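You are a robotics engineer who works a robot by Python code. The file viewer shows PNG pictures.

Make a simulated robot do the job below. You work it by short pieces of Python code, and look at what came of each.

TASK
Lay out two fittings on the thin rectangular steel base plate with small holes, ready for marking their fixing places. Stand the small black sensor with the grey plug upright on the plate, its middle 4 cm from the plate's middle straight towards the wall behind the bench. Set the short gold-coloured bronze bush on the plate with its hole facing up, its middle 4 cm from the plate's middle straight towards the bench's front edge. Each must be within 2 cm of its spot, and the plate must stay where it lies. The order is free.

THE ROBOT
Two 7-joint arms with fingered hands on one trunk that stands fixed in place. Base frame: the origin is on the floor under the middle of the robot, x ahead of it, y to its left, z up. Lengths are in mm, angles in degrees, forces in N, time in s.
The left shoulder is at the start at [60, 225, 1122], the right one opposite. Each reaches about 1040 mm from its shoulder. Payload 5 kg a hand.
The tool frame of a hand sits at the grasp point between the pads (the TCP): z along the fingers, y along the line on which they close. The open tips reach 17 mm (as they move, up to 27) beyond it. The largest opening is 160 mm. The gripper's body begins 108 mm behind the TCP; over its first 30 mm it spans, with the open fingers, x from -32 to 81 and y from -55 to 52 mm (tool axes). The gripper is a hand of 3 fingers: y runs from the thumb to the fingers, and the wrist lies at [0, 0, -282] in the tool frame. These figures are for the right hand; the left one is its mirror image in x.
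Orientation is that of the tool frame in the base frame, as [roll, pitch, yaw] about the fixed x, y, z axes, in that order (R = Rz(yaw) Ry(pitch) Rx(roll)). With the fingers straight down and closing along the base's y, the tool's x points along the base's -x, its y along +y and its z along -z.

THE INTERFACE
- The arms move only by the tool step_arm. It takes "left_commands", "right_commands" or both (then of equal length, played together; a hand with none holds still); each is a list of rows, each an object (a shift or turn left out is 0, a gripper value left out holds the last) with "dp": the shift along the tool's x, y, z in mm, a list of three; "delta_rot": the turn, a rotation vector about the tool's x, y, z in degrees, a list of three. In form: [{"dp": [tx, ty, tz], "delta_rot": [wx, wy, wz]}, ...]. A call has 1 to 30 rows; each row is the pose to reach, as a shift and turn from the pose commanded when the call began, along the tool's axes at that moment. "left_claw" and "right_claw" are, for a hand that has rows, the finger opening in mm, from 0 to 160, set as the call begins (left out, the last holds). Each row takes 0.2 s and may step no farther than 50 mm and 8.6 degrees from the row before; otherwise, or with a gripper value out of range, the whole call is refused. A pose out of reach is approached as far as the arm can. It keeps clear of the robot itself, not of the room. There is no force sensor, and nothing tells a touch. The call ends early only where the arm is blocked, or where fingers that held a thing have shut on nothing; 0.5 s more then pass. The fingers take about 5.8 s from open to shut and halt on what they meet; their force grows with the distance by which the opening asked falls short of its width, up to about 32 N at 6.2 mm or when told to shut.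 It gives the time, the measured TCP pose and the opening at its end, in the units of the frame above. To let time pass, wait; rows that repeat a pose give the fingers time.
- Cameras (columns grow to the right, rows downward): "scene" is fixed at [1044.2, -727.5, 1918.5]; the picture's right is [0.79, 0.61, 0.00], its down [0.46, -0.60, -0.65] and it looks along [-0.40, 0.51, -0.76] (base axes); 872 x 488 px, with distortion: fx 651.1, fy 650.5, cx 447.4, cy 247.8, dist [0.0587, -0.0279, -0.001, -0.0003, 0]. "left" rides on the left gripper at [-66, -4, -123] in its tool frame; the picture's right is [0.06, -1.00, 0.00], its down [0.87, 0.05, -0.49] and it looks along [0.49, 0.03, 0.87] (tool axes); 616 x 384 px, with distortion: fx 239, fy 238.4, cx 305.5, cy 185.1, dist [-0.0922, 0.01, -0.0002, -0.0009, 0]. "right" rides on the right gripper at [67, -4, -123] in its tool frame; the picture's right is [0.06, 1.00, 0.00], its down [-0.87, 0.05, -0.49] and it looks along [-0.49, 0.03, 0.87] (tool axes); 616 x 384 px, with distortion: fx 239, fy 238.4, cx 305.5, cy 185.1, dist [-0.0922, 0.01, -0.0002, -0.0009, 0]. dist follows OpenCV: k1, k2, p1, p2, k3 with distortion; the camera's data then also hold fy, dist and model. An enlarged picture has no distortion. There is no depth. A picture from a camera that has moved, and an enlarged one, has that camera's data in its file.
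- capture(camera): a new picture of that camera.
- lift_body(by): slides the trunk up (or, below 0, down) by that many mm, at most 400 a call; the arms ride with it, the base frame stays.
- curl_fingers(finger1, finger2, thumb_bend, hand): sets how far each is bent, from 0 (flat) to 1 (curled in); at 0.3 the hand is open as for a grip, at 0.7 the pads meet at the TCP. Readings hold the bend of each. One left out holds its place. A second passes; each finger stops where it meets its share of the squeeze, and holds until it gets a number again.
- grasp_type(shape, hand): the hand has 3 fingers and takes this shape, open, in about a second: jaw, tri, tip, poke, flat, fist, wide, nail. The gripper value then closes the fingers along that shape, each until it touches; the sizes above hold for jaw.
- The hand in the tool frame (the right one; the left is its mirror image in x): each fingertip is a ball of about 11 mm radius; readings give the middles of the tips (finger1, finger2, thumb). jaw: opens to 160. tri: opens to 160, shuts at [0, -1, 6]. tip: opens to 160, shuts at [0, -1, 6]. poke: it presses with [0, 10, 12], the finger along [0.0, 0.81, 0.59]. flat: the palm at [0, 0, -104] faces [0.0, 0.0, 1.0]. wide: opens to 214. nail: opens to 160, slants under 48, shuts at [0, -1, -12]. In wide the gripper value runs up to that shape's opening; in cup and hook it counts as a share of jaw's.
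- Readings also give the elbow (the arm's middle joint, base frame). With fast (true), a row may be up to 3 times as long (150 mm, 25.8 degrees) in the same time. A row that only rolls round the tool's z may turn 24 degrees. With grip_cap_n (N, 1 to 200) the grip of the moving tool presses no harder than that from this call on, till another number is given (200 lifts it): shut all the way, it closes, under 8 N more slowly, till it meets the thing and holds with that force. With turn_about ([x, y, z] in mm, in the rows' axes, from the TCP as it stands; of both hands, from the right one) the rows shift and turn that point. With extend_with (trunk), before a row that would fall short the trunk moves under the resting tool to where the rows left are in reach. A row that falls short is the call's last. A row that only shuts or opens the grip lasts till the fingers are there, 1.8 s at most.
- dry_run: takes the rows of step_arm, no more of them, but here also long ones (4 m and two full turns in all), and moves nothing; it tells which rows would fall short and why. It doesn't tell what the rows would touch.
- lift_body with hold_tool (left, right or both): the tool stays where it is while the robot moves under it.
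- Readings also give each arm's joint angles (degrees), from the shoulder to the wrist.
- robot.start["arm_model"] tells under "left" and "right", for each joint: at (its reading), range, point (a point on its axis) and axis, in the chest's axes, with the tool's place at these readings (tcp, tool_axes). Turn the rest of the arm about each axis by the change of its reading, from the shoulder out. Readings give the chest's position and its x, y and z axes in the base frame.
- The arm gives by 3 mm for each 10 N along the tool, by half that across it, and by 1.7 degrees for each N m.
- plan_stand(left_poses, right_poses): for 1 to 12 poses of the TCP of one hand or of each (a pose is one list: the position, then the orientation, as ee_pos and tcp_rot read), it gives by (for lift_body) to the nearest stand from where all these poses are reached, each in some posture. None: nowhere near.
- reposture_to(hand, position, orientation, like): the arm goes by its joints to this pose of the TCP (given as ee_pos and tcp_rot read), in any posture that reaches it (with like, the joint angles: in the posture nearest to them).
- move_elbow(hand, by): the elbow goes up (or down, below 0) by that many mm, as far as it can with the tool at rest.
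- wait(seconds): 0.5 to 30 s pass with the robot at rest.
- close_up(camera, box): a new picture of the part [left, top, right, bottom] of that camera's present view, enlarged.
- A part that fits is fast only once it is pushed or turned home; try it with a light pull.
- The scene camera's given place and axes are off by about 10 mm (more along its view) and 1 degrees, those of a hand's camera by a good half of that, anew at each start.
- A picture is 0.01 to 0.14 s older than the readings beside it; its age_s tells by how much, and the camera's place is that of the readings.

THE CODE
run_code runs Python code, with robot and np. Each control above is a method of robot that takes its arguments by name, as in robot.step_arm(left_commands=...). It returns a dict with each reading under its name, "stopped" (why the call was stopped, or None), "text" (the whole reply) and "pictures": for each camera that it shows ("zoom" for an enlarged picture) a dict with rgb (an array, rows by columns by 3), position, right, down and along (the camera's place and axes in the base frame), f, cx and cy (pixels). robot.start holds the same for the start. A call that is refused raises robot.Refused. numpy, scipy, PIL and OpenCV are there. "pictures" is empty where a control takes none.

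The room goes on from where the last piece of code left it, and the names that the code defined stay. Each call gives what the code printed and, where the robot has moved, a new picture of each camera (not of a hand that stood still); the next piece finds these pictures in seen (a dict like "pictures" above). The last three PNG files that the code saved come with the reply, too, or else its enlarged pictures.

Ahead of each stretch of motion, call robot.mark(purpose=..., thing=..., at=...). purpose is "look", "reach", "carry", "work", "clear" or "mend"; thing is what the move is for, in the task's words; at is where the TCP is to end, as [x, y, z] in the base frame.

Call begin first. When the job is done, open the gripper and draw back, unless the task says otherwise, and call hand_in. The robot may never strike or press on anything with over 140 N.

Request:
begin()

```text
The code runs in /workdir/runs/start0.
clock: 0.0
left_ee_pos: [577.8, 117.9, 1154.6]
left_tcp_rot: [-180.0, 0.0, 180.0]
left_grip_width: 159.9
left_shape: jaw
left_bend: [0.3, 0.3, 0.3]
left_fingertips: [[-15.3, 91.3, 6.4], [15.3, 91.7, 6.7], [-0.8, -91.9, 4.9]]
left_joint angles: [-25.1, 26.4, -4.6, 83.9, -44.8, 92.8, 88.0]
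left_elbow: [254.1, 261.1, 1474.2]
right_ee_pos: [584.7, -471.9, 1138.3]
right_tcp_rot: [-180.0, 0.1, 180.0]
right_grip_width: 159.9
right_shape: jaw
right_bend: [0.3, 0.3, 0.3]
right_fingertips: [[14.3, 90.0, 6.8], [-14.8, 91.1, 6.8], [0.8, -92.2, 4.9]]
right_joint angles: [17.0, 21.7, 4.6, 73.7, -50.9, 96.8, -129.4]
right_elbow: [236.8, -396.8, 1442.8]
trunk travel left (down, up): [-510.0, 80.0]
chest position: [1.1, -0.2, 1121.7]
chest axes: [[1.0, 0.0, -0.0001], [0.0, 1.0, 0.0001], [0.0001, -0.0001, 1.0]]
at 0 s; pictures: scene, right, left
```

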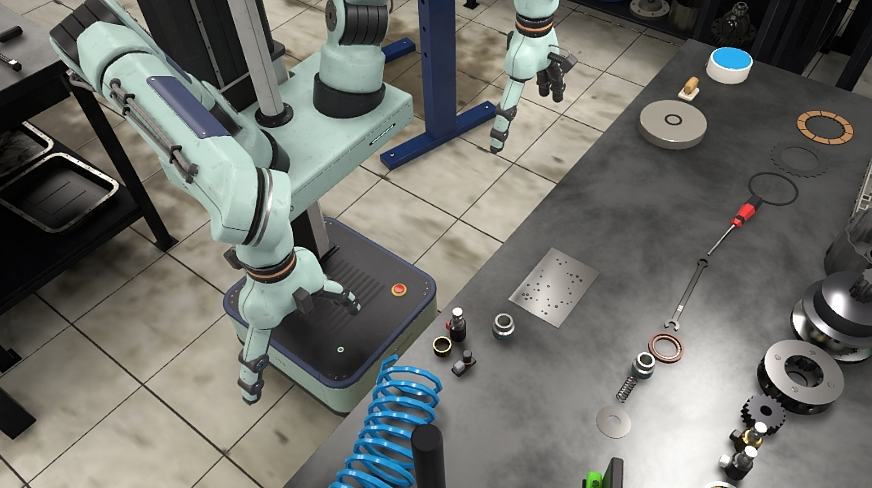

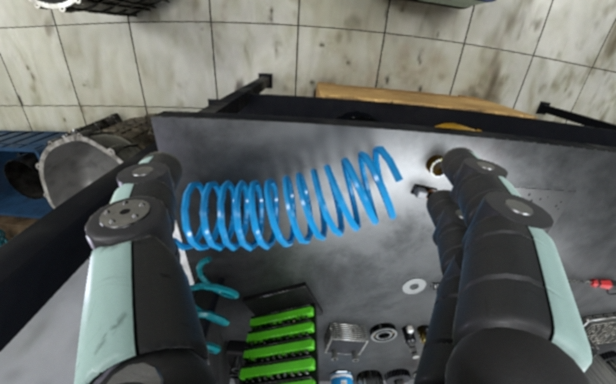

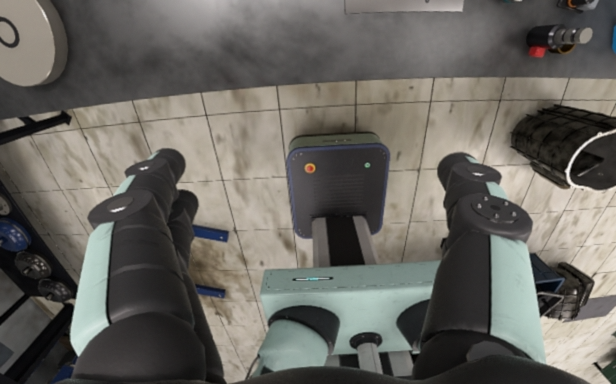

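```python
print(robot.start.keys())
for k,v in robot.start['pictures'].items():
    print(k,{a:(b if a!='rgb' else b.shape) for a,b in v.items()})
print(robot.start['arm_model'])
z1=robot.close_up(camera='scene',box=[410,290,540,390])
z2=robot.close_up(camera='scene',box=[480,230,630,350])
z3=robot.close_up(camera='scene',box=[580,300,872,488])
print(z1['text'])
```

```text
dict_keys(['stopped', 'text', 'clock', 'left_ee_pos', 'left_tcp_rot', 'left_grip_width', 'left_shape', 'left_bend', 'left_fingertips', 'left_joint angles', 'left_elbow', 'right_ee_pos', 'right_tcp_rot', 'right_grip_width', 'right_shape', 'right_bend', 'right_fingertips', 'right_joint angles', 'right_elbow', 'trunk travel left (down, up)', 'chest position', 'chest axes', 'pictures', 'arm_model'])
scene {'position': array([1044.2, -727.5, 1918.5]), 'right': array([0.7923, 0.6101, 0.    ]), 'down': array([ 0.4638, -0.6023, -0.6498]), 'along': array([-0.3964,  0.5148, -0.7601]), 'f': 651.1, 'cx': 447.4, 'cy': 247.8, 'fy': 650.5, 'dist': array([ 0.0587, -0.0279, -0.001 , -0.0003,  0.    ]), 'model': 'radial', 'age_s': 0.091, 'rgb': (488, 872, 3)}
right {'position': array([ 516.6, -476.2, 1260. ]), 'right': array([-6.35e-02,  9.98e-01,  2.00e-04]), 'down': array([0.8688, 0.0551, 0.492 ]), 'along': array([ 0.4909,  0.0314, -0.8706]), 'f': 239.0, 'cx': 305.5, 'cy': 185.1, 'fy': 238.4, 'dist': array([-0.0922,  0.01  , -0.0002, -0.0009,  0.    ]), 'model': 'radial', 'age_s': 0.082, 'rgb': (384, 616, 3)}
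left {'position': array([ 644.1,  112.8, 1277.7]), 'right': array([-0.0613, -0.9982,  0.002 ]), 'down': array([-0.8696,  0.0543,  0.4908]), 'along': array([-0.49  ,  0.0284, -0.8713]), 'f': 239.0, 'cx': 305.5, 'cy': 185.1, 'fy': 238.4, 'dist': array([-0.0922,  0.01  , -0.0002, -0.0009,  0.    ]), 'model': 'radial', 'age_s': 0.067, 'rgb': (384, 616, 3)}
{'left': {'at': [-25.13, 26.41, -4.62, 83.86, -44.76, 92.83, 87.95], 'range': [[-129.0, 129.0], [-84.0, 118.0], [-147.0, 147.0], [2.0, 147.0], [-164.0, 164.0], [-164.0, 164.0], [-172.0, 172.0]], 'point': [[59.9, 166.3, -160.4], [59.9, 224.9, 0.1], [108.4, 240.5, 109.3], [254.4, 259.9, 351.9], [366.1, 218.9, 364.2], [577.7, 117.2, 313.1], [577.7, 117.2, 243.1]], 'axis': [[-0.0001, 0.343, 0.9394], [0.4247, 0.8504, -0.3105], [-0.4027, -0.1297, -0.9061], [0.358, 0.8888, -0.2863], [-0.8807, 0.4233, 0.2128], [-0.0312, 0.8654, 0.5001], [-0.0003, 0.0001, 1.0]], 'slides': [False, False, False, False, False, False, False], 'tcp': [577.8, 117.1, 31.3], 'tool_axes': [[-1.0, -0.0001, -0.0003], [-0.0001, 1.0, -0.0001], [0.0003, -0.0001, -1.0]]}, 'right': {'at': [16.98, 21.68, 4.56, 73.71, -50.9, 96.79, -129.42], 'range': [[-129.0, 129.0], [-84.0, 118.0], [-147.0, 147.0], [2.0, 147.0], [-164.0, 164.0], [-164.0, 164.0], [-172.0, 172.0]], 'point': [[59.9, -166.2, -160.3], [59.9, -224.7, 0.1], [102.5, -275.3, 100.8], [237.2, -395.6, 319.8], [350.3, -430.1, 337.3], [583.8, -471.4, 298.6], [583.8, -471.4, 228.5]], 'axis': [[0.0001, 0.3428, -0.9394], [0.292, 0.8985, 0.3279], [0.3532, -0.4199, 0.836], [0.2203, 0.9058, 0.3619], [0.9718, -0.1719, -0.1614], [0.55, 0.6689, -0.5001], [0.0002, 0.0, -1.0]], 'slides': [False, False, False, False, False, False, False], 'tcp': [583.9, -471.4, 16.8], 'tool_axes': [[-1.0, 0.0, -0.0002], [0.0, 1.0, 0.0], [0.0002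, 0.0, -1.0]]}}
4.88 times; it has an f, cx and cy of its own
at 0 s; pictures: 002_zoom.png, 003_zoom.png, 004_zoom.png
```

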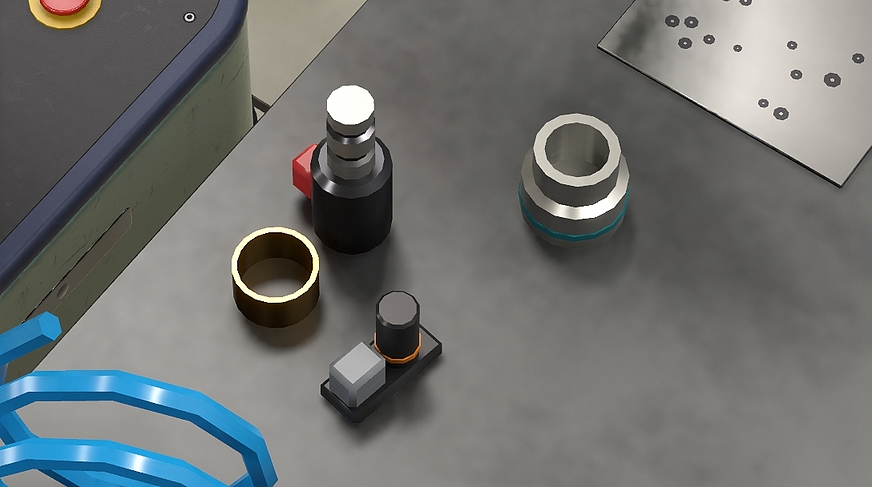

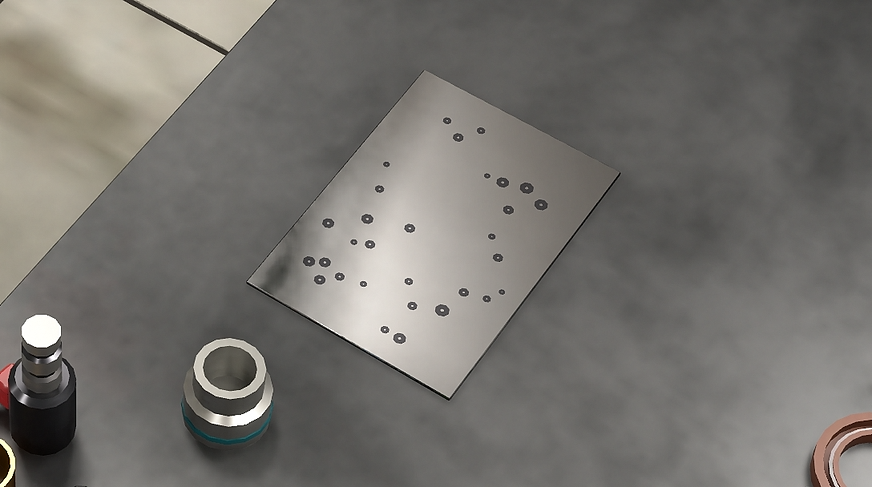

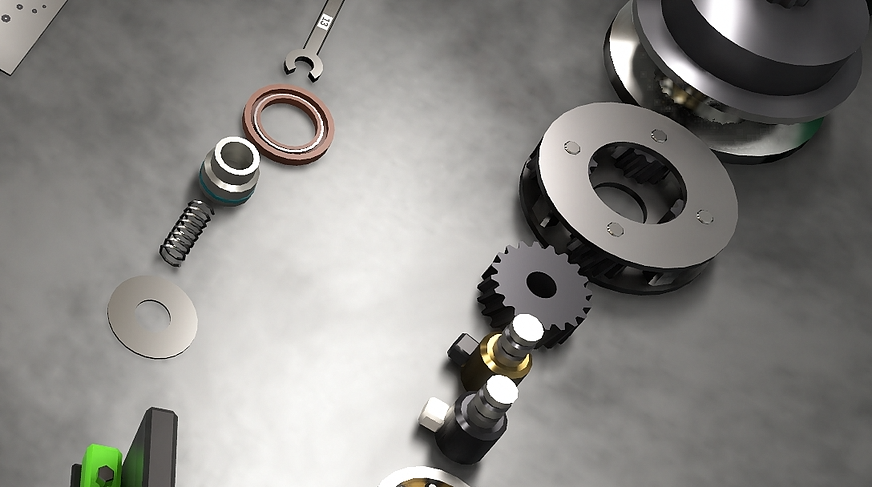

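```python
zs=robot.close_up(camera='scene',box=[420,300,500,385])
zr=robot.close_up(camera='right',box=[385,130,485,215])
zl=robot.close_up(camera='left',box=[320,0,616,110])
for z in (zs,zr,zl):
    print({a:(b if a!='rgb' else b.shape) for a,b in z['pictures']['zoom'].items()})
```

```text
{'position': array([1044.2, -727.5, 1918.5]), 'right': array([0.7923, 0.6101, 0.    ]), 'down': array([ 0.4638, -0.6023, -0.6498]), 'along': array([-0.3964,  0.5148, -0.7601]), 'f': 3737.8, 'cx': 363.8, 'cy': -299.8, 'age_s': 0.091, 'rgb': (487, 872, 3)}
{'position': array([ 516.6, -476.2, 1260. ]), 'right': array([-6.35e-02,  9.98e-01,  2.00e-04]), 'down': array([0.8688, 0.0551, 0.492 ]), 'along': array([ 0.4909,  0.0314, -0.8706]), 'f': 1015.0, 'cx': -269.4, 'cy': 249.7, 'age_s': 0.082, 'rgb': (385, 616, 3)}
{'position': array([ 644.1,  112.8, 1277.7]), 'right': array([-0.0613, -0.9982,  0.002 ]), 'down': array([-0.8696,  0.0543,  0.4908]), 'along': array([-0.49  ,  0.0284, -0.8713]), 'f': 390.1, 'cx': -24.0, 'cy': 415.8, 'age_s': 0.067, 'rgb': (385, 616, 3)}
at 0 s; pictures: 005_zoom.png, 006_zoom.png, 007_zoom.png
```

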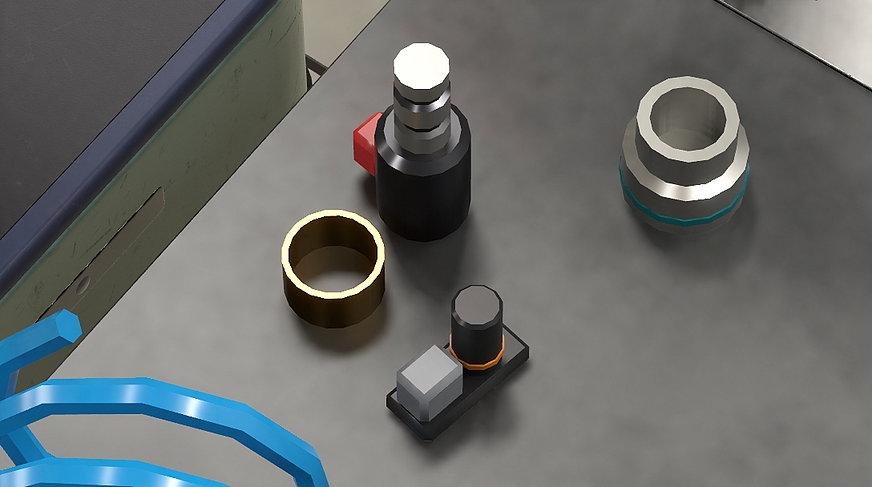

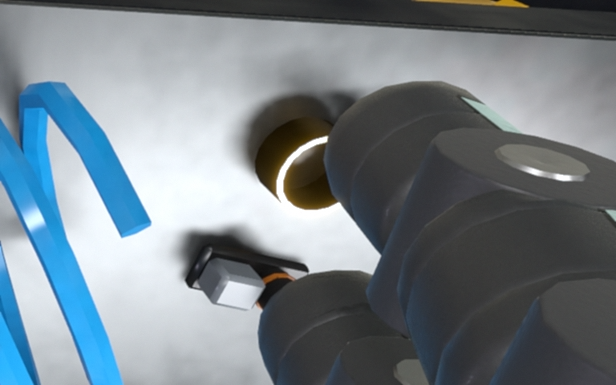

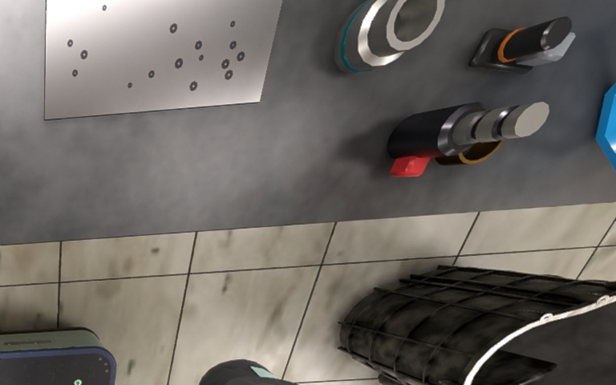

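```python
import cv2
def ray(p,u,v):
    if 'dist' in p:
        K=np.array([[p['f'],0,p['cx']],[0,p['fy'],p['cy']],[0,0,1]])
        x,y=cv2.undistortPoints(np.array([[[u,v]]],float),K,np.array(p['dist']))[0,0]
    else:
        x,y=(u-p['cx'])/p['f'],(v-p['cy'])/p['f']
    d=p['right']*x+p['down']*y+p['along']
    return np.array(p['position'],float),d/np.linalg.norm(d)
def tri(*obs):
    A=np.zeros((3,3));b=np.zeros(3);rs=[]
    for p,u,v in obs:
        o,d=ray(p,u,v);M=np.eye(3)-np.outer(d,d);A+=M;b+=M@o;rs.append((o,M))
    X=np.linalg.solve(A,b)
    return X.round(1),[round(float(np.linalg.norm(M@(X-o))),1) for o,M in rs]
def onz(p,u,v,z):
    o,d=ray(p,u,v);return (o+d*(z-o[2])/d[2]).round(1)
def proj(p,X):
    d=np.array(X,float)-p['position'];c=np.array([d@p['right'],d@p['down'],d@p['along']])
    if 'dist' in p:
        K=np.array([[p['f'],0,p['cx']],[0,p['fy'],p['cy']],[0,0,1]])
        return cv2.projectPoints(c[None],np.zeros(3),np.zeros(3),K,np.array(p['dist']))[0][0,0]
    return np.array([p['cx']+p['f']*c[0]/c[2],p['cy']+p['f']*c[1]/c[2]])
Z=lambda z:z['pictures']['zoom']
S,R_,L,S2,S1=Z(zs),Z(zr),Z(zl),Z(z2),Z(z1)
print('plate +y',tri((S2,424,70),(L,44,119)))
print('plate -y',tri((S2,247,282),(L,261,101)))
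print('valve top',tri((S,421,65),(L,531,119)))
print('sensor top',tri((S,477,305),(L,556,33)))
print('plug top',tri((S,430,369),(R_,238,291)))
print('bush top',tri((S,333,254),(R_,314,173)))
print('hole',tri((S2,320,280),(L,240,57)),tri((S2,447,121),(L,75,73)))
for n,(u,v) in dict(a=(424,70),b=(247,282),c=(449,398),d=(620,173)).items():
    print(n,[onz(S2,u,v,z) for z in (880,900,920)])
```

```text
plate +y (array([691.8,  63.3, 936.4]), [3.9, 3.9])
plate -y (array([693. , -90.4, 930. ]), [3.3, 3.3])
valve top (array([ 664.3, -208.1,  999. ]), [1.4, 1.4])
sensor top (array([ 711.2, -244. ,  957.3]), [2.7, 2.7])
plug top (array([ 708.7, -263.2,  931. ]), [6.0, 6.0])
bush top (array([ 659.6, -247.7,  926.7]), [6.6, 6.6])
hole (array([718.4, -69.2, 929.6]), [4.0, 4.0]) (array([716.4,  43.1, 934.8]), [4.7, 4.7])
a [array([675.1, 110.8, 880. ]), array([682.2,  94.6, 900. ]), array([689.3,  78.5, 920. ])]
b [array([678.5, -57.1, 880. ]), array([685.6, -70. , 900. ]), array([692.6, -82.9, 920. ])]
c [array([790.9, -54.9, 880. ]), array([795.8, -67.8, 900. ]), array([800.7, -80.8, 920. ])]
d [array([788.6, 112.5, 880. ]), array([793.6,  96.3, 900. ]), array([798.5,  80.2, 920. ])]
at 0 s; pictures: none, as the robot has not moved
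```

```python
from scipy.spatial.transform import Rotation as Rot
from PIL import Image, ImageDraw
def Rm(rpy): return Rot.from_euler('xyz',rpy,degrees=True).as_matrix()
st=robot.start
P0=st['pictures']
tips={}
for h in('left','right'):
    Rr=Rm(st[h+'_tcp_rot']);p=np.array(st[h+'_ee_pos'])
    tips[h]=[p+Rr@np.array(t) for t in st[h+'_fingertips']]
    print(h,[proj(P0['scene'],t).round(1) for t in tips[h]])
ZZ={}
for n,box in dict(a=[470,60,600,165],b=[200,335,310,415],c=[290,260,400,340]).items():
    z=Z(robot.close_up(camera='scene',box=box));ZZ[n]=z
    im=Image.fromarray(z['rgb']);d=ImageDraw.Draw(im)
    for h in tips:
        for t in tips[h]:
            u,v=proj(z,t);r=11*z['f']/((t-z['position'])@z['along'])
            d.ellipse([u-r,v-r,u+r,v+r],outline='red');print(n,h,round(u,1),round(v,1),round(r,1))
    im.save(f'tip_{n}.png')
```

```text
left [array([559.7, 104.7]), array([546.1,  98.7]), array([498.6, 151.9])]
right [array([336. , 304.2]), array([351. , 313.6]), array([246. , 398.2])]
a left 550.6 207.1 26.8
a left 487.5 179.4 26.5
a left 267.5 425.0 28.9
a right -489.0 1134.7 34.6
a right -419.4 1178.6 35.0
a right -902.7 1568.9 38.7
b left 2285.1 -1400.0 35.1
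b left 2202.5 -1436.3 34.7
b left 1914.3 -1114.7 37.8
b right 923.3 -184.9 45.4
b right 1014.4 -127.5 45.9
b right 381.3 383.8 50.7
c left 1739.9 -943.5 35.0
c left 1657.5 -979.7 34.7
c left 1369.9 -658.7 37.7
c right 380.8 269.2 45.3
c right 471.8 326.4 45.8
c right -160.0 836.8 50.6
at 0 s; pictures: tip_a.png, tip_b.png, tip_c.png
```

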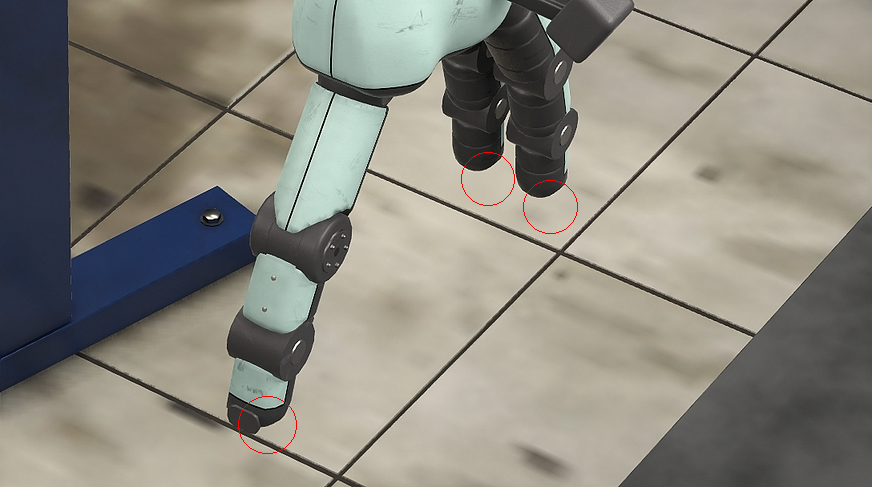

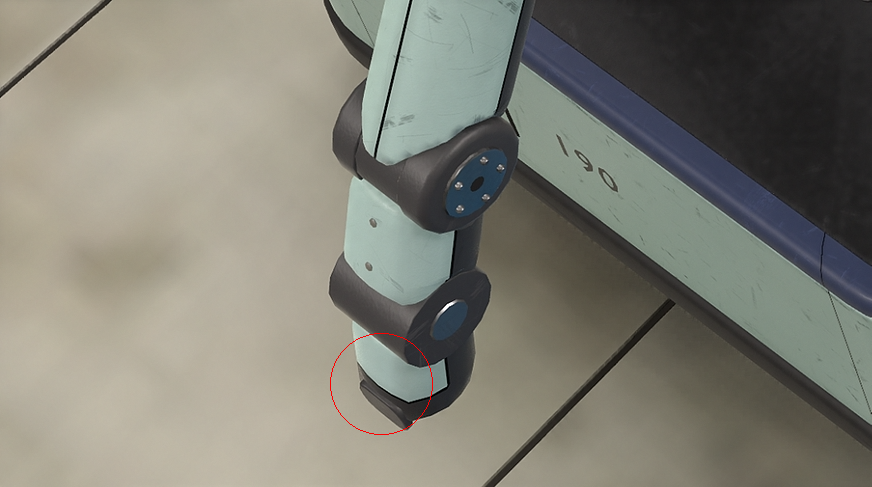

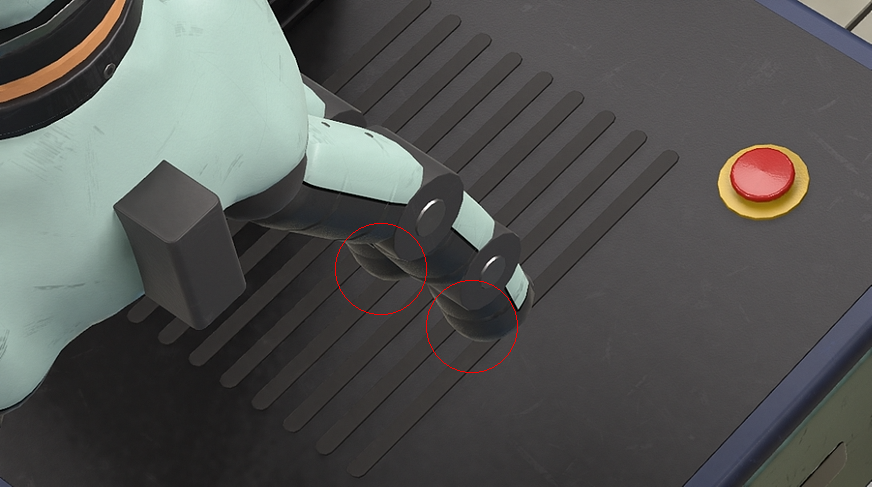

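```python
za=Z(robot.close_up(camera='scene',box=[190,220,400,420]))
zb=Z(robot.close_up(camera='left',box=[180,60,460,250]))
zc=Z(robot.close_up(camera='scene',box=[310,100,620,380]))
```

```text
at 0 s; pictures: 011_zoom.png, 012_zoom.png, 013_zoom.png
```

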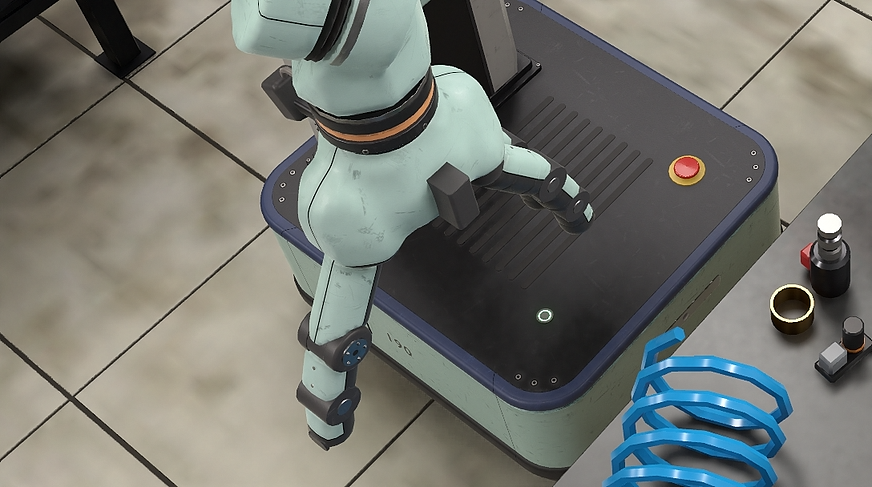

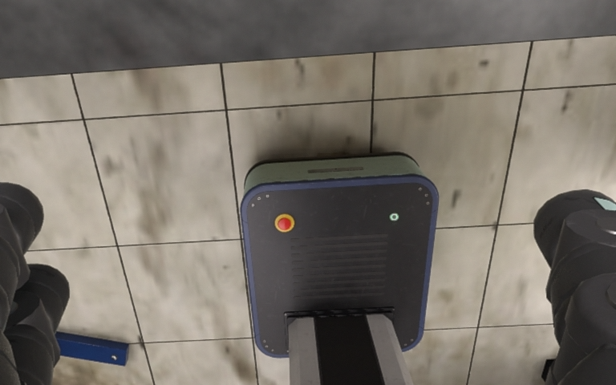

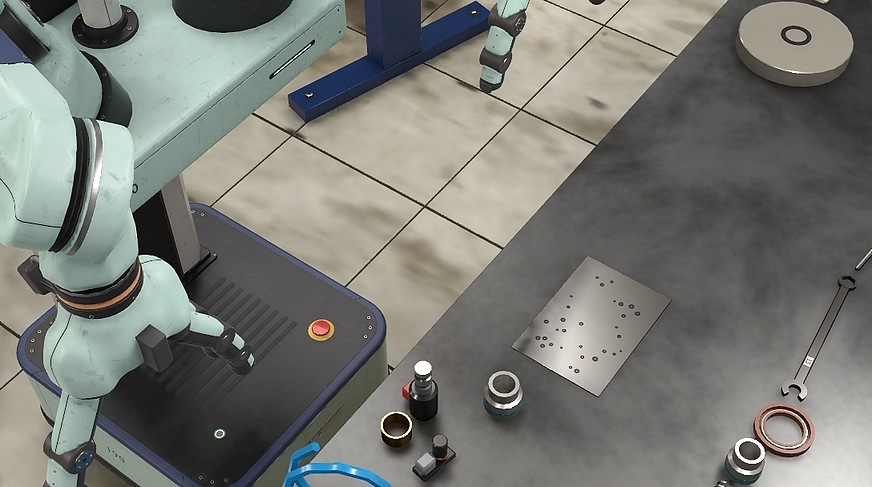

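```python
from scipy.optimize import least_squares
def corr(p,c):
    B=np.stack([p['right'],p['down'],p['along']],1)
    U,_,Vt=np.linalg.svd(B);B=U@Vt
    B2=B@Rot.from_rotvec(np.radians(c[3:])).as_matrix()
    q=dict(p);q['position']=p['position']+B@c[:3];q['right'],q['down'],q['along']=B2.T
    return q
CI={'s':0,'r':1,'l':2}
feat={
 'pa':[('s',S2,424,70),('l',L,44,119)],
 'pb':[('s',S2,247,282),('l',L,261,101)],
 'pc':[('s',S2,449,398)],'pd':[('s',S2,620,173)],
 'h1':[('s',S2,320,280),('l',L,240.5,57)],
 'h2':[('s',S2,447,121),('l',L,75,73)],
 'h3':[('s',S2,409.5,228),('l',L,173,28.5)],
 'h4':[('s',S2,328,223),('l',L,193,86)],
 'valve':[('s',S,421,65),('l',L,531,119)],
 'sens':[('s',S,477,305),('l',L,556,33)],
 'plug':[('s',S,430,369),('r',R_,239,294)],
 'bush':[('s',S,333,254),('r',R_,318,173)],
 'estop':[('s',za,686,167),('l',zb,284,223.5)],
 'green':[('s',za,545,315),('l',zb,394,217)],
 'f1':[('s',zc,425,207),('l',zb,118,246)],
 'f2':[('s',zc,292,135),('l',zb,143,343)],
 'bolt':[('s',zc,309,94),('l',zb,113,357)],
}
known=[('s',ZZ['a'],541,171,tips['left'][0]),('s',ZZ['a'],478,144,tips['left'][1]),('s',ZZ['a'],258,402,tips['left'][2]),
 ('s',ZZ['b'],413,368,tips['right'][2]),('s',ZZ['c'],392,236,tips['right'][0]),('s',ZZ['c'],486,296,tips['right'][1])]
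plate_f=['pa','pb','pc','pd','h1','h2','h3','h4']
def BA(feat,known,show=True):
    names=list(feat)
    x0=[0]*18+[925]
    for n in names:
        o=feat[n]
        x0+=list(tri(*[a[1:] for a in o])[0] if len(o)>1 else onz(*o[0][1:],925))
    def res(x):
        C=x[:18].reshape(3,6);zp=x[18];X=dict(zip(names,x[19:].reshape(-1,3)));r=[]
        r+=list(C[0]/[7,7,12,.6,.6,.6])+list(C[1]/[3.5,3.5,6,.35,.35,.35])+list(C[2]/[3.5,3.5,6,.35,.35,.35])
        for n in names:
            for c,p,u,v in feat[n]:
                r+=list((proj(corr(p,C[CI[c]]),X[n])-[u,v])/(1.5 if c=='s' else max(1.0,p['f']/400)))
            if n in plate_f: r.append((X[n][2]-zp)/.2)
            if n in('f1','f2'): r.append(X[n][2]/1)
        for c,p,u,v,T in known:
            r+=list((proj(corr(p,C[CI[c]]),T)-[u,v])/(2.5*p['f']/np.linalg.norm(T-p['position'])))
        return np.array(r)
    s=least_squares(res,np.array(x0,float))
    cov=np.linalg.inv(s.jac.T@s.jac);sd=np.sqrt(np.diag(cov))
    C=s.x[:18].reshape(3,6);X=dict(zip(names,s.x[19:].reshape(-1,3)))
    if show:
        print('cost',s.cost,'max',np.abs(s.fun).max());print(C.round(2));print('zp',s.x[18],sd[18])
        for i,n in enumerate(names):print(n,X[n].round(1),sd[19+3*i:22+3*i].round(1))
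    return C,s.x[18],X
C,zp,X=BA(feat,known)
Sc=corr(S,C[0])
zb_=zp-1.5
for n,(u,v,h) in dict(b1=(387,400,5),b2=(427,428,5),b3=(529,347,5),plug=(430,369,18),cyl=(477,305,33),bush=(333,254,17),valvebase=(424,199,0),hose=(66,327,40),fit=(687,119,35)).items():
    print(n,onz(Sc,u,v,zb_+h))
sc=corr(P0['scene'],C[0])
print('edge',onz(sc,285,487,zb_),onz(sc,688,41,zb_))
```

```text
cost 9.75666073363372 max 1.9910611482340907
[[ 6.63 -3.   -6.94 -0.67 -0.4   1.  ]
 [-0.56 -0.22 -0.1   0.04 -0.04  0.04]
 [-3.37 -0.62 -6.34  0.29 -0.7  -0.11]]
zp 914.2145776589568 3.9241493410640333
pa [697.3  64.3 914.2] [2.2 3.1 3.9]
pb [697.7 -95.5 914.2] [2.2 2.6 3.9]
pc [806.3 -94.5 914.2] [2.1 2.6 3.9]
pd [806.3  64.3 914.2] [2.1 3.3 3.9]
h1 [724.  -74.1 914.2] [2.2 2.7 3.9]
h2 [722.9  42.7 914.2] [2.2 3.  3.9]
h3 [742.2 -23.7 914.2] [2.1 2.8 3.9]
h4 [709.7 -43.9 914.2] [2.2 2.8 3.9]
valve [ 667.7 -215.3  989.6] [2.2 2.2 3.8]
sens [ 715.3 -251.9  947. ] [2.2 2.2 4. ]
plug [ 710.5 -269.1  928.2] [2.2 3.  5.9]
bush [ 660.5 -252.4  923.2] [2.5 3.2 6.3]
estop [172.9 136.5 270.2] [6.9 5.9 9.5]
green [ 174.3 -132.7  266.1] [6.4 4.9 8.4]
f1 [  1.4 681.2   0. ] [7.4 7.1 1. ]
f2 [-399.9  682.5    0. ] [9.4 8.1 1. ]
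bolt [-430.1  788.8   37.5] [21.5 18.1 24.9]
b1 [ 702.8 -280.8  917.7]
b2 [ 718.2 -281.2  917.7]
b3 [ 726.8 -240.2  917.7]
plug [ 711.3 -270.4  930.7]
cyl [ 714.9 -251.3  945.7]
bush [ 663.  -255.4  929.7]
valvebase [ 667.3 -214.1  912.7]
hose [ 623.3 -333.6  952.7]
fit [ 729.  -159.6  947.7]
edge [ 616.  -594.   912.7] [612.1 898.3 912.7]
at 0 s; pictures: none, as the robot has not moved
```

```python
cmd={'p':np.array(st['right_ee_pos'],float),'R':Rm(st['right_tcp_rot'])}
def Rd(yaw): return Rm([180,0,yaw])
def rows_for(poses):
    return [{'dp':[float(a) for a in cmd['R'].T@(np.array(p)-cmd['p'])],
             'delta_rot':[float(a) for a in Rot.from_matrix(cmd['R'].T@R).as_rotvec(degrees=True)]} for p,R in poses]
def ease(n): 
    t=np.arange(1,n+1)/n; return 0.5-0.5*np.cos(np.pi*t)
def line(p,R,n):
    rv=Rot.from_matrix(cmd['R'].T@R).as_rotvec()
    return [(cmd['p']+(np.array(p,float)-cmd['p'])*s,cmd['R']@Rot.from_rotvec(rv*s).as_matrix()) for s in ease(n)]
def go(poses,**kw):
    r=robot.step_arm(right_commands=rows_for(poses),**kw)
    cmd['p'],cmd['R']=np.array(poses[-1][0],float),poses[-1][1]
    print('stopped',r['stopped'],'t',r['clock'],r['right_ee_pos'],r['right_tcp_rot'],'w',r['right_grip_width'],r['right_fingertips'],r['right_bend'],r['right_joint angles'])
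    return r
ps=line([715,-256,1030],Rd(98),17)
print(robot.dry_run(right_commands=rows_for(ps))['text'])
print(robot.dry_run(right_commands=rows_for([([715,-256,935],Rd(98)),([792,-15,1030],Rd(90)),([792,-15,935],Rd(90)),([663,-255,930],Rd(98)),([712,-15,930],Rd(98))]))['text'])
robot.mark(purpose='reach',thing='small black sensor with the grey plug',at=[715,-256,1030])
r1=go(ps,right_claw=36)
```

```text
every row is in reach
right fingertips at the last pose, as now bent (base frame): [[801.0, -228.0, 1023.0], [805.0, -258.0, 1023.0], [623.0, -268.0, 1025.0]]
right hand would fall short: row 2, 3 (row 2: the arm is stretched; short by 43.0 mm and 1.0 degrees; another posture of the arm reaches the last pose; with extend_with the robot looks for a place from which the rows are in reach)
right fingertips at the last pose, as now bent (base frame): [[798.0, 13.0, 923.0], [802.0, -17.0, 923.0], [620.0, -27.0, 925.0]]
stopped None t 3.8 [715.6, -255.2, 1029.4] [-179.6, 0.0, 98.0] w 37.5 [[16.2, 29.3, 5.7], [-15.3, 28.6, 5.7], [0.2, -29.9, 5.7]] [0.61, 0.61, 0.61] [-5.6, 44.5, -4.7, 63.4, -43.3, 88.0, -26.4]
at 4 s; pictures: scene, right
```

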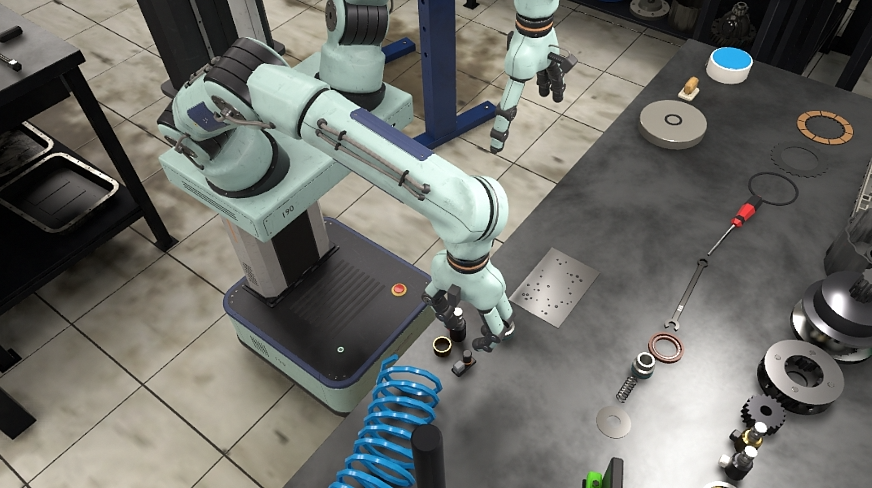

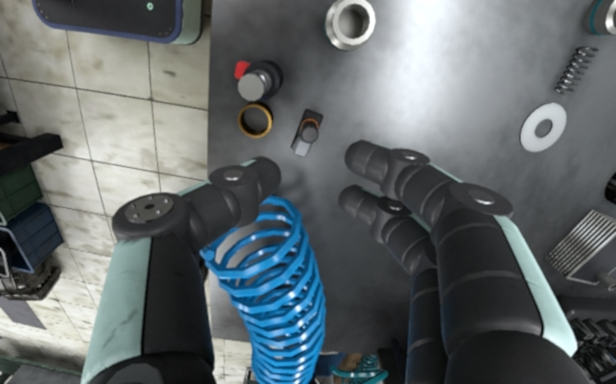

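```python
P1=dict(seen)
A1=Z(robot.close_up(camera='right',box=[215,50,345,165]))
A2=Z(robot.close_up(camera='scene',box=[400,255,540,385]))
A3=Z(robot.close_up(camera='right',box=[310,0,616,170]))
print({a:b for a,b in A1.items() if a!='rgb'}); print(r1['text'])
```

```text
{'position': array([ 701.2, -190.8, 1152.5]), 'right': array([ 0.9798,  0.1998, -0.0051]), 'down': array([ 0.1763, -0.852 ,  0.493 ]), 'along': array([ 0.0941, -0.484 , -0.87  ]), 'f': 757.7, 'cx': 392.7, 'cy': 448.8, 'age_s': 0.092}
clock: 3.8
left_ee_pos: [578.1, 118.0, 1154.3]
left_tcp_rot: [-180.0, 0.0, 180.0]
left_grip_width: 159.9
left_shape: jaw
left_bend: [0.3, 0.3, 0.3]
left_fingertips: [[-15.3, 91.3, 6.4], [15.3, 91.7, 6.7], [-0.8, -91.9, 4.9]]
left_joint angles: [-25.1, 26.4, -4.6, 83.9, -44.8, 92.8, 88.0]
left_elbow: [254.1, 261.1, 1474.2]
right_ee_pos: [715.6, -255.2, 1029.4]
right_tcp_rot: [-179.6, 0.0, 98.0]
right_grip_width: 37.5
right_shape: jaw
right_bend: [0.61, 0.61, 0.61]
right_fingertips: [[16.2, 29.3, 5.7], [-15.3, 28.6, 5.7], [0.2, -29.9, 5.7]]
right_joint angles: [-5.6, 44.5, -4.7, 63.4, -43.3, 88.0, -26.4]
right_elbow: [367.5, -291.6, 1376.3]
right joints allow a turn about the tool's z of: [290.0, -150.0]
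trunk travel left (down, up): [-510.0, 80.0]
chest position: [1.3, 0.0, 1121.7]
chest axes: [[1.0, 0.0, -0.0003], [0.0, 1.0, -0.0001], [0.0003, 0.0001, 1.0]]
at 4 s; pictures: 018_zoom.png, 019_zoom.png, 020_zoom.png
```

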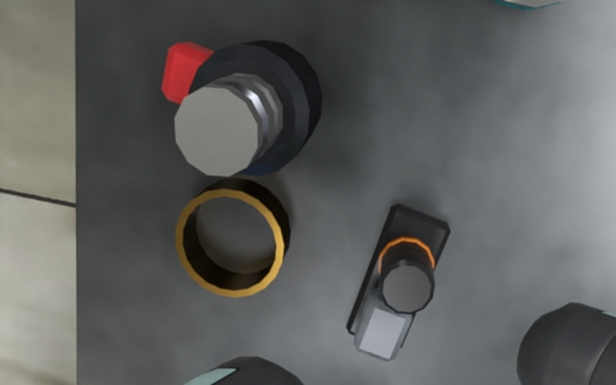

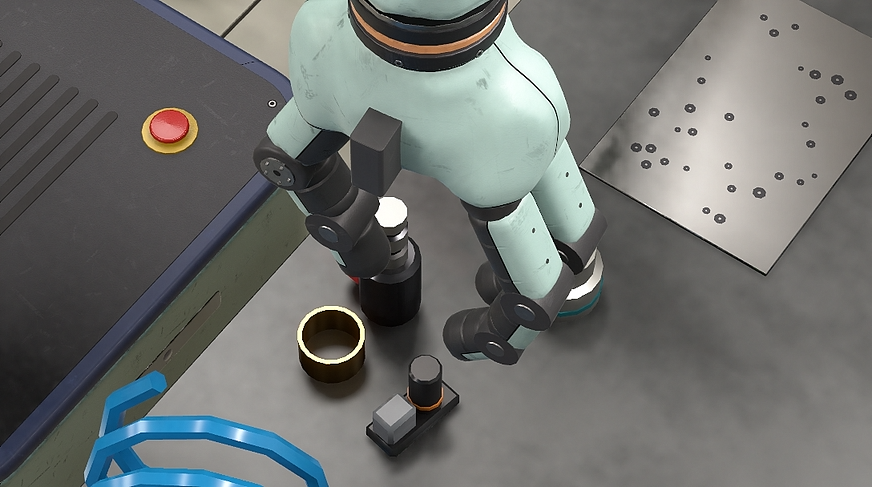

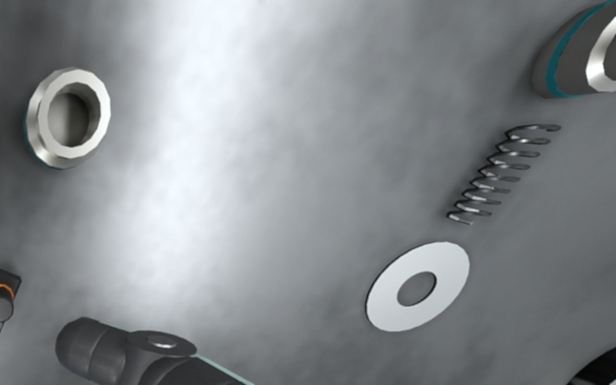

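```python
S3=Z(z3)
feat['valve'].append(('r',A1,217,130))
feat['sens'].append(('r',A1,407,287))
feat['plug'].append(('r',A1,383,333))
feat['bush'].append(('r',A1,230,243))
feat['fit']=[('s',S,687.5,119),('r',A3,75,113)]
feat['wash']=[('s',S3,153,316),('r',A3,417,288),('r',P0['right'],414,286.5)]
feat['green'].append(('r',P1['right'],150,6))
plate_f.append('wash')
def tipsw(r): 
    return [np.array(r['right_ee_pos'])+Rm(r['right_tcp_rot'])@np.array(t) for t in r['right_fingertips']]
tw=tipsw(r1)
print([proj(P1['right'],t).round(1) for t in tw],[proj(corr(A2,C[0]),t).round(1) for t in tw])
C,zp,X=BA(feat,known)
print([proj(corr(P1['right'],C[1]),t).round(1) for t in tw],[proj(corr(A2,C[0]),t).round(1) for t in tw])
pT=np.array(r1['right_ee_pos']);RT=Rm(r1['right_tcp_rot'])
def ontoolx(p,u,v,x):
    o,d=ray(p,u,v);o=RT.T@(o-pT);d=RT.T@d;return (o+d*(x-o[0])/d[0]).round(1)
rc=corr(P1['right'],C[1])
print('thumb joints',ontoolx(rc,232,174,14),ontoolx(rc,152,208,16))
print('finger joints',ontoolx(rc,406,155,28),ontoolx(rc,483,194,29))
a2=corr(A2,C[0])
print('thumb joints',ontoolx(a2,328,230,-14),ontoolx(a2,277,172,-16))
print('finger joints',ontoolx(a2,495,349,-28),ontoolx(a2,526,313,-29))
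a1=corr(A1,C[1])
for n,(u,v,h) in dict(c1=(396,207,4),c2=(449,225,4),c3=(347,330,4),bl=(175,243,16),br=(285,243,16),vr=(322,95,0),sl=(382,287,33),sr=(432,287,33)).items(): print(n,onz(a1,u,v,zp+h))
A4=Z(robot.close_up(camera='right',box=[100,110,520,330]))
```

```text
[array([360.9, 153.1]), array([351.3, 198.6]), array([259.1, 172.1])] [array([499.4, 282.3]), array([464.6, 336.7]), array([362.4, 254.4])]
cost 14.40093667132471 max 2.0927886405544163
[[ 5.79 -2.87 -8.04 -0.68 -0.43  1.26]
 [-2.81  0.28 -1.88 -0.16 -0.15  0.26]
 [-2.14 -0.56 -6.72  0.21 -0.67  0.05]]
zp 914.1043070335462 2.5597337642649016
pa [696.8  62.2 914.1] [1.2 2.  2.6]
pb [696.8 -97.8 914.1] [1.  1.5 2.6]
pc [805.5 -97.1 914.1] [1.1 1.6 2.6]
pd [806.   61.5 914.1] [1.3 2.2 2.6]
h1 [723.3 -76.4 914.1] [1.  1.5 2.6]
h2 [722.4  40.5 914.1] [1.2 1.9 2.6]
h3 [741.6 -26.  914.1] [1.  1.7 2.6]
h4 [709.  -46.2 914.1] [1.  1.6 2.6]
valve [ 666.7 -217.3  990.3] [0.9 1.1 2.3]
sens [ 714.1 -254.3  947.6] [0.8 1.1 2.5]
plug [ 710.8 -274.1  934.3] [0.7 1.  2.6]
bush [ 661.2 -257.3  929.3] [0.9 1.1 2.7]
estop [171.  134.6 270.9] [5.6 4.4 9. ]
green [ 172.1 -134.8  267. ] [4.7 3.  7.5]
f1 [5.000e-01 6.794e+02 0.000e+00] [5.9 5.4 1. ]
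f2 [-401.5  682.2    0. ] [7.5 6.  1. ]
bolt [-429.7  787.3   39.5] [20.9 17.3 24.6]
fit [ 728.2 -161.2  947.5] [0.9 1.3 2.7]
wash [ 970.5 -200.3  914.1] [1.2 1.4 2.6]
[array([365.4, 152.1]), array([355.7, 197.1]), array([264.8, 171.4])] [array([504.1, 280.6]), array([469.6, 335. ]), array([367.1, 253.3])]
thumb joints [ 14.  -40.3 -25.9] [ 16.  -60.4 -58.2]
finger joints [ 28.   39.1 -25.5] [ 29.   53.8 -59.7]
thumb joints [-14.  -40.9 -23.6] [-16.  -63.7 -53.8]
finger joints [-28.   46.4 -15.6] [-29.   59.4 -55.3]
c1 [ 707.9 -240.   918.1]
c2 [ 724.9 -242.   918.1]
c3 [ 699.8 -281.8  918.1]
bl [ 645.4 -260.4  930.1]
br [ 677.3 -254.   930.1]
vr [ 680.9 -214.1  914.1]
sl [ 707.2 -256.1  947.1]
sr [ 720.9 -253.4  947.1]
at 4 s; pictures: 021_zoom.png
```

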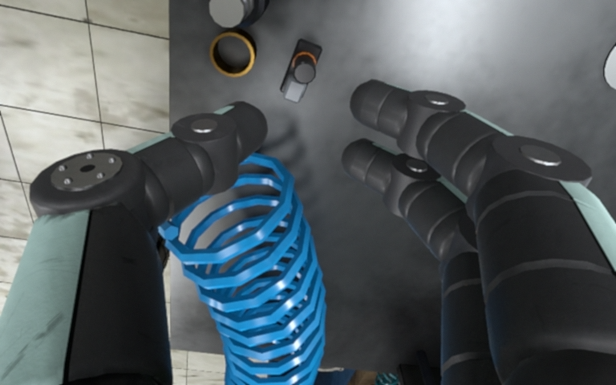

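```python
robot.mark(purpose='reach',thing='small black sensor with the grey plug',at=[713.5,-265,972])
r2=go(line([713.5,-265,972],Rd(81.5),7),right_claw=24)
P2={k:robot.capture(camera=k)['pictures'][k] for k in('right','scene')}
B1=Z(robot.close_up(camera='right',box=[190,70,400,220]))
B2=Z(robot.close_up(camera='scene',box=[415,300,515,390]))
```

```text
stopped None t 5.6 [713.2, -265.1, 969.9] [-179.8, 0.0, 81.4] w 24.3 [[15.6, 22.6, 5.9], [-14.7, 21.6, 6.1], [0.2, -23.5, 4.9]] [0.64, 0.64, 0.64] [-4.5, 46.4, -7.2, 68.6, -38.4, 78.1, -7.1]
at 6 s; pictures: scene, right, 025_zoom.png, 026_zoom.png
```

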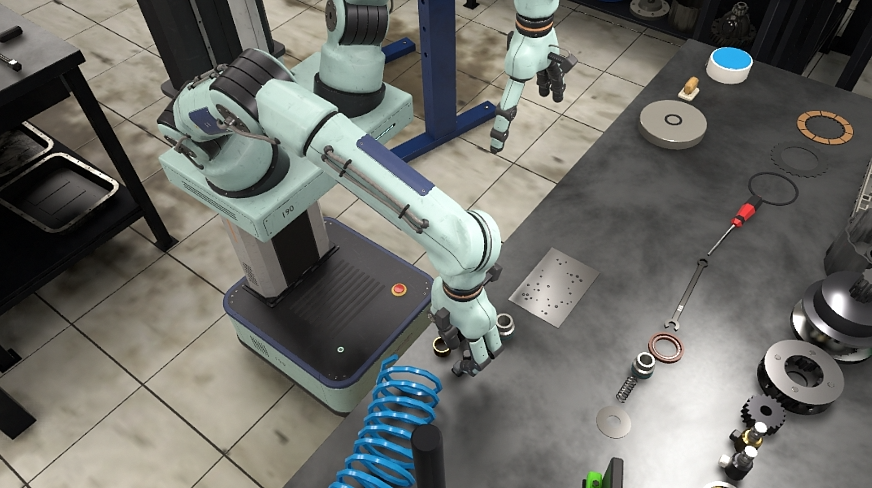

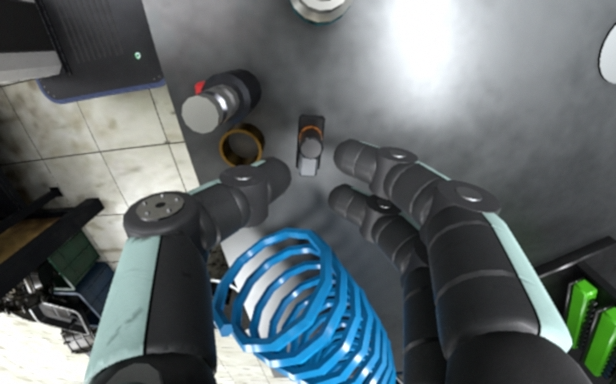

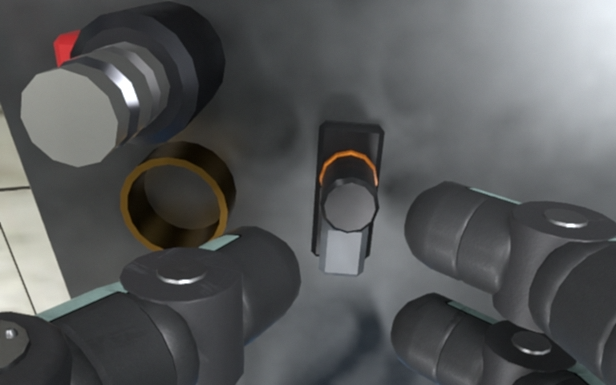

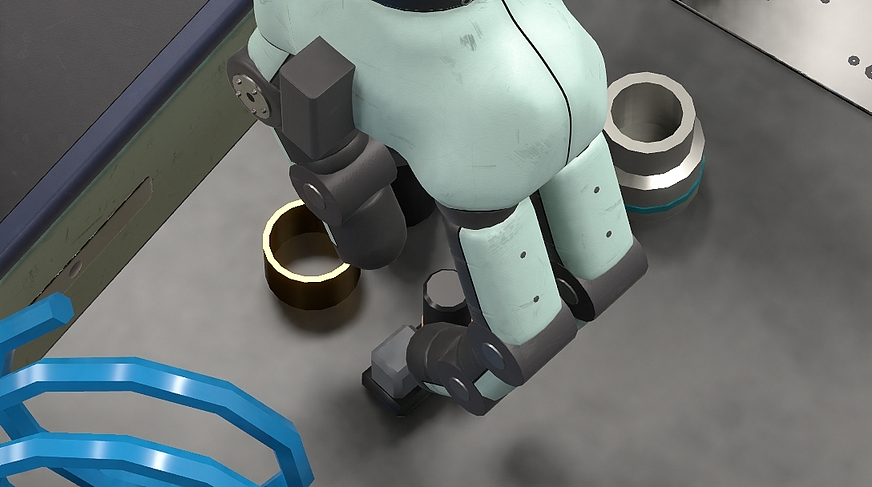

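```python
feat['valve'].append(('r',B1,70,117))
feat['sens'].append(('r',B1,349.5,204.5))
feat['plug'].append(('r',B1,343,251))
feat['bush'].append(('r',B1,175,205))
C,zp,X=BA(feat,known)
pT=np.array(r2['right_ee_pos']);RT=Rm(r2['right_tcp_rot'])
for n in('sens','plug','bush','valve'): print(n,(RT.T@(X[n]-pT)).round(1))
for nm,p,c in(('o1',B1,1),('o2',B2,0)):
    q=corr(p,C[c]);im=Image.fromarray(p['rgb']);d=ImageDraw.Draw(im)
    for t in tipsw(r2):
        for dz,col in((0,'red'),(-33,'yellow')):
            T=t+[0,0,dz];u,v=proj(q,T);r=11*q['f']/((T-q['position'])@q['along']);d.ellipse([u-r,v-r,u+r,v+r],outline=col)
    im.save(nm+'.png')
```

```text
cost 15.556592774851877 max 2.0703052785384144
[[ 5.64 -2.72 -8.16 -0.67 -0.43  1.24]
 [-3.01  0.15 -2.25 -0.15 -0.14  0.22]
 [-2.26 -0.58 -6.47  0.21 -0.67  0.05]]
zp 913.907718569236 2.4521667999596266
pa [696.6  62.3 913.9] [1.2 1.8 2.5]
pb [696.6 -97.7 913.9] [0.9 1.3 2.5]
pc [805.3 -97.  913.9] [1.  1.5 2.5]
pd [805.8  61.7 913.9] [1.2 2.  2.5]
h1 [723.1 -76.3 913.9] [0.9 1.4 2.5]
h2 [722.3  40.7 913.9] [1.1 1.7 2.5]
h3 [741.4 -25.9 913.9] [1.  1.5 2.5]
h4 [708.8 -46.  913.9] [1.  1.5 2.5]
valve [ 666.5 -217.3  989.9] [0.8 1.  2.2]
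sens [ 713.8 -254.3  947.3] [0.6 0.9 2.3]
plug [ 710.6 -274.   934. ] [0.6 0.8 2.4]
bush [ 661.1 -257.   928.6] [0.8 0.9 2.5]
estop [170.7 134.8 270.6] [5.6 4.3 8.9]
green [ 171.7 -134.7  266.7] [4.7 2.9 7.4]
f1 [4.000e-01 6.795e+02 0.000e+00] [5.9 5.3 1. ]
f2 [-401.7  682.3    0. ] [7.4 5.8 1. ]
bolt [-430.6  788.    38.6] [20.8 17.2 24.5]
fit [ 728.  -160.9  946.9] [0.8 1.2 2.6]
wash [ 970.6 -199.9  913.9] [1.2 1.2 2.5]
sens [10.8 -0.9 22.6]
plug [-9.2 -1.1 35.9]
bush [  0.2 -52.6  41.5]
valve [ 40.3 -53.4 -19.8]
at 6 s; pictures: o1.png, o2.png
```

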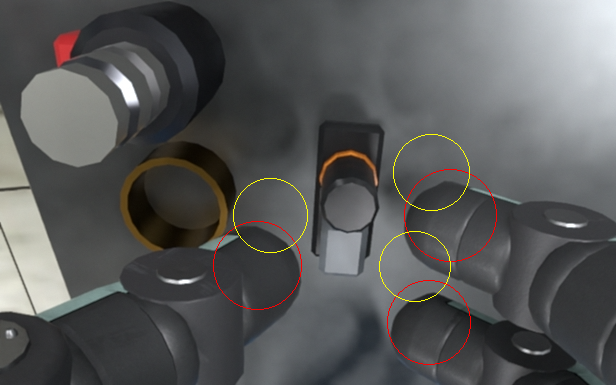

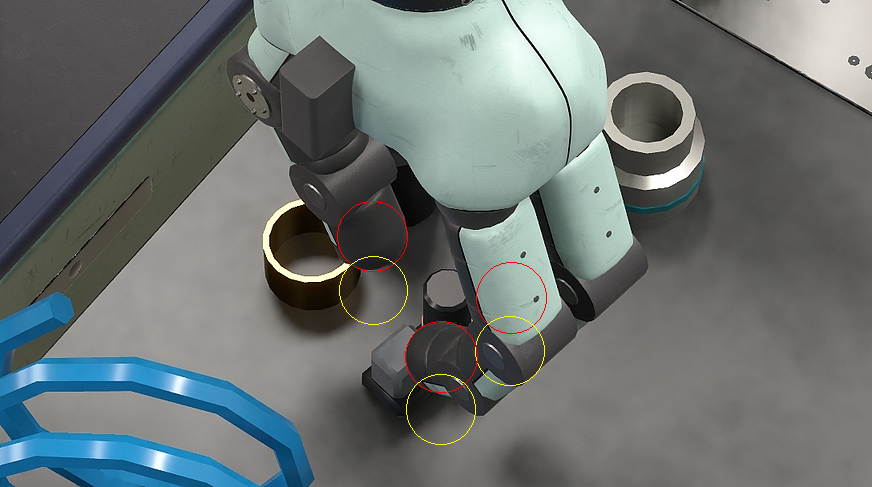

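```python
robot.mark(purpose='reach',thing='small black sensor with the grey plug',at=[713.5,-264.3,936])
r3=go(line([713.5,-264.3,936],Rd(81.5),6))
B3=Z(robot.close_up(camera='right',box=[190,70,400,240]))
if r3['stopped'] is None:
    r4=go([(cmd['p'],cmd['R'])],right_claw=0,grip_cap_n=10)
    B4=Z(robot.close_up(camera='right',box=[190,70,400,240]))
    B5=Z(robot.close_up(camera='scene',box=[415,300,515,390]))
```

```text
stopped None t 7.0 [711.3, -264.7, 936.2] [-179.8, 0.0, 81.4] w 24.3 [[15.6, 22.6, 5.9], [-14.7, 21.6, 6.1], [0.2, -23.5, 4.9]] [0.64, 0.64, 0.64] [-3.5, 48.3, -7.0, 70.7, -37.2, 73.1, -4.9]
stopped None t 8.3 [711.3, -264.7, 936.3] [-179.8, 0.0, 81.4] w 12.4 [[15.0, 14.9, 6.3], [-14.8, 13.8, 5.8], [-0.3, -17.3, 4.4]] [0.68, 0.68, 0.66] [-3.5, 48.2, -7.0, 70.7, -37.2, 73.1, -4.9]
at 8 s; pictures: scene, right, 029_zoom.png, 031_zoom.png, 032_zoom.png
```

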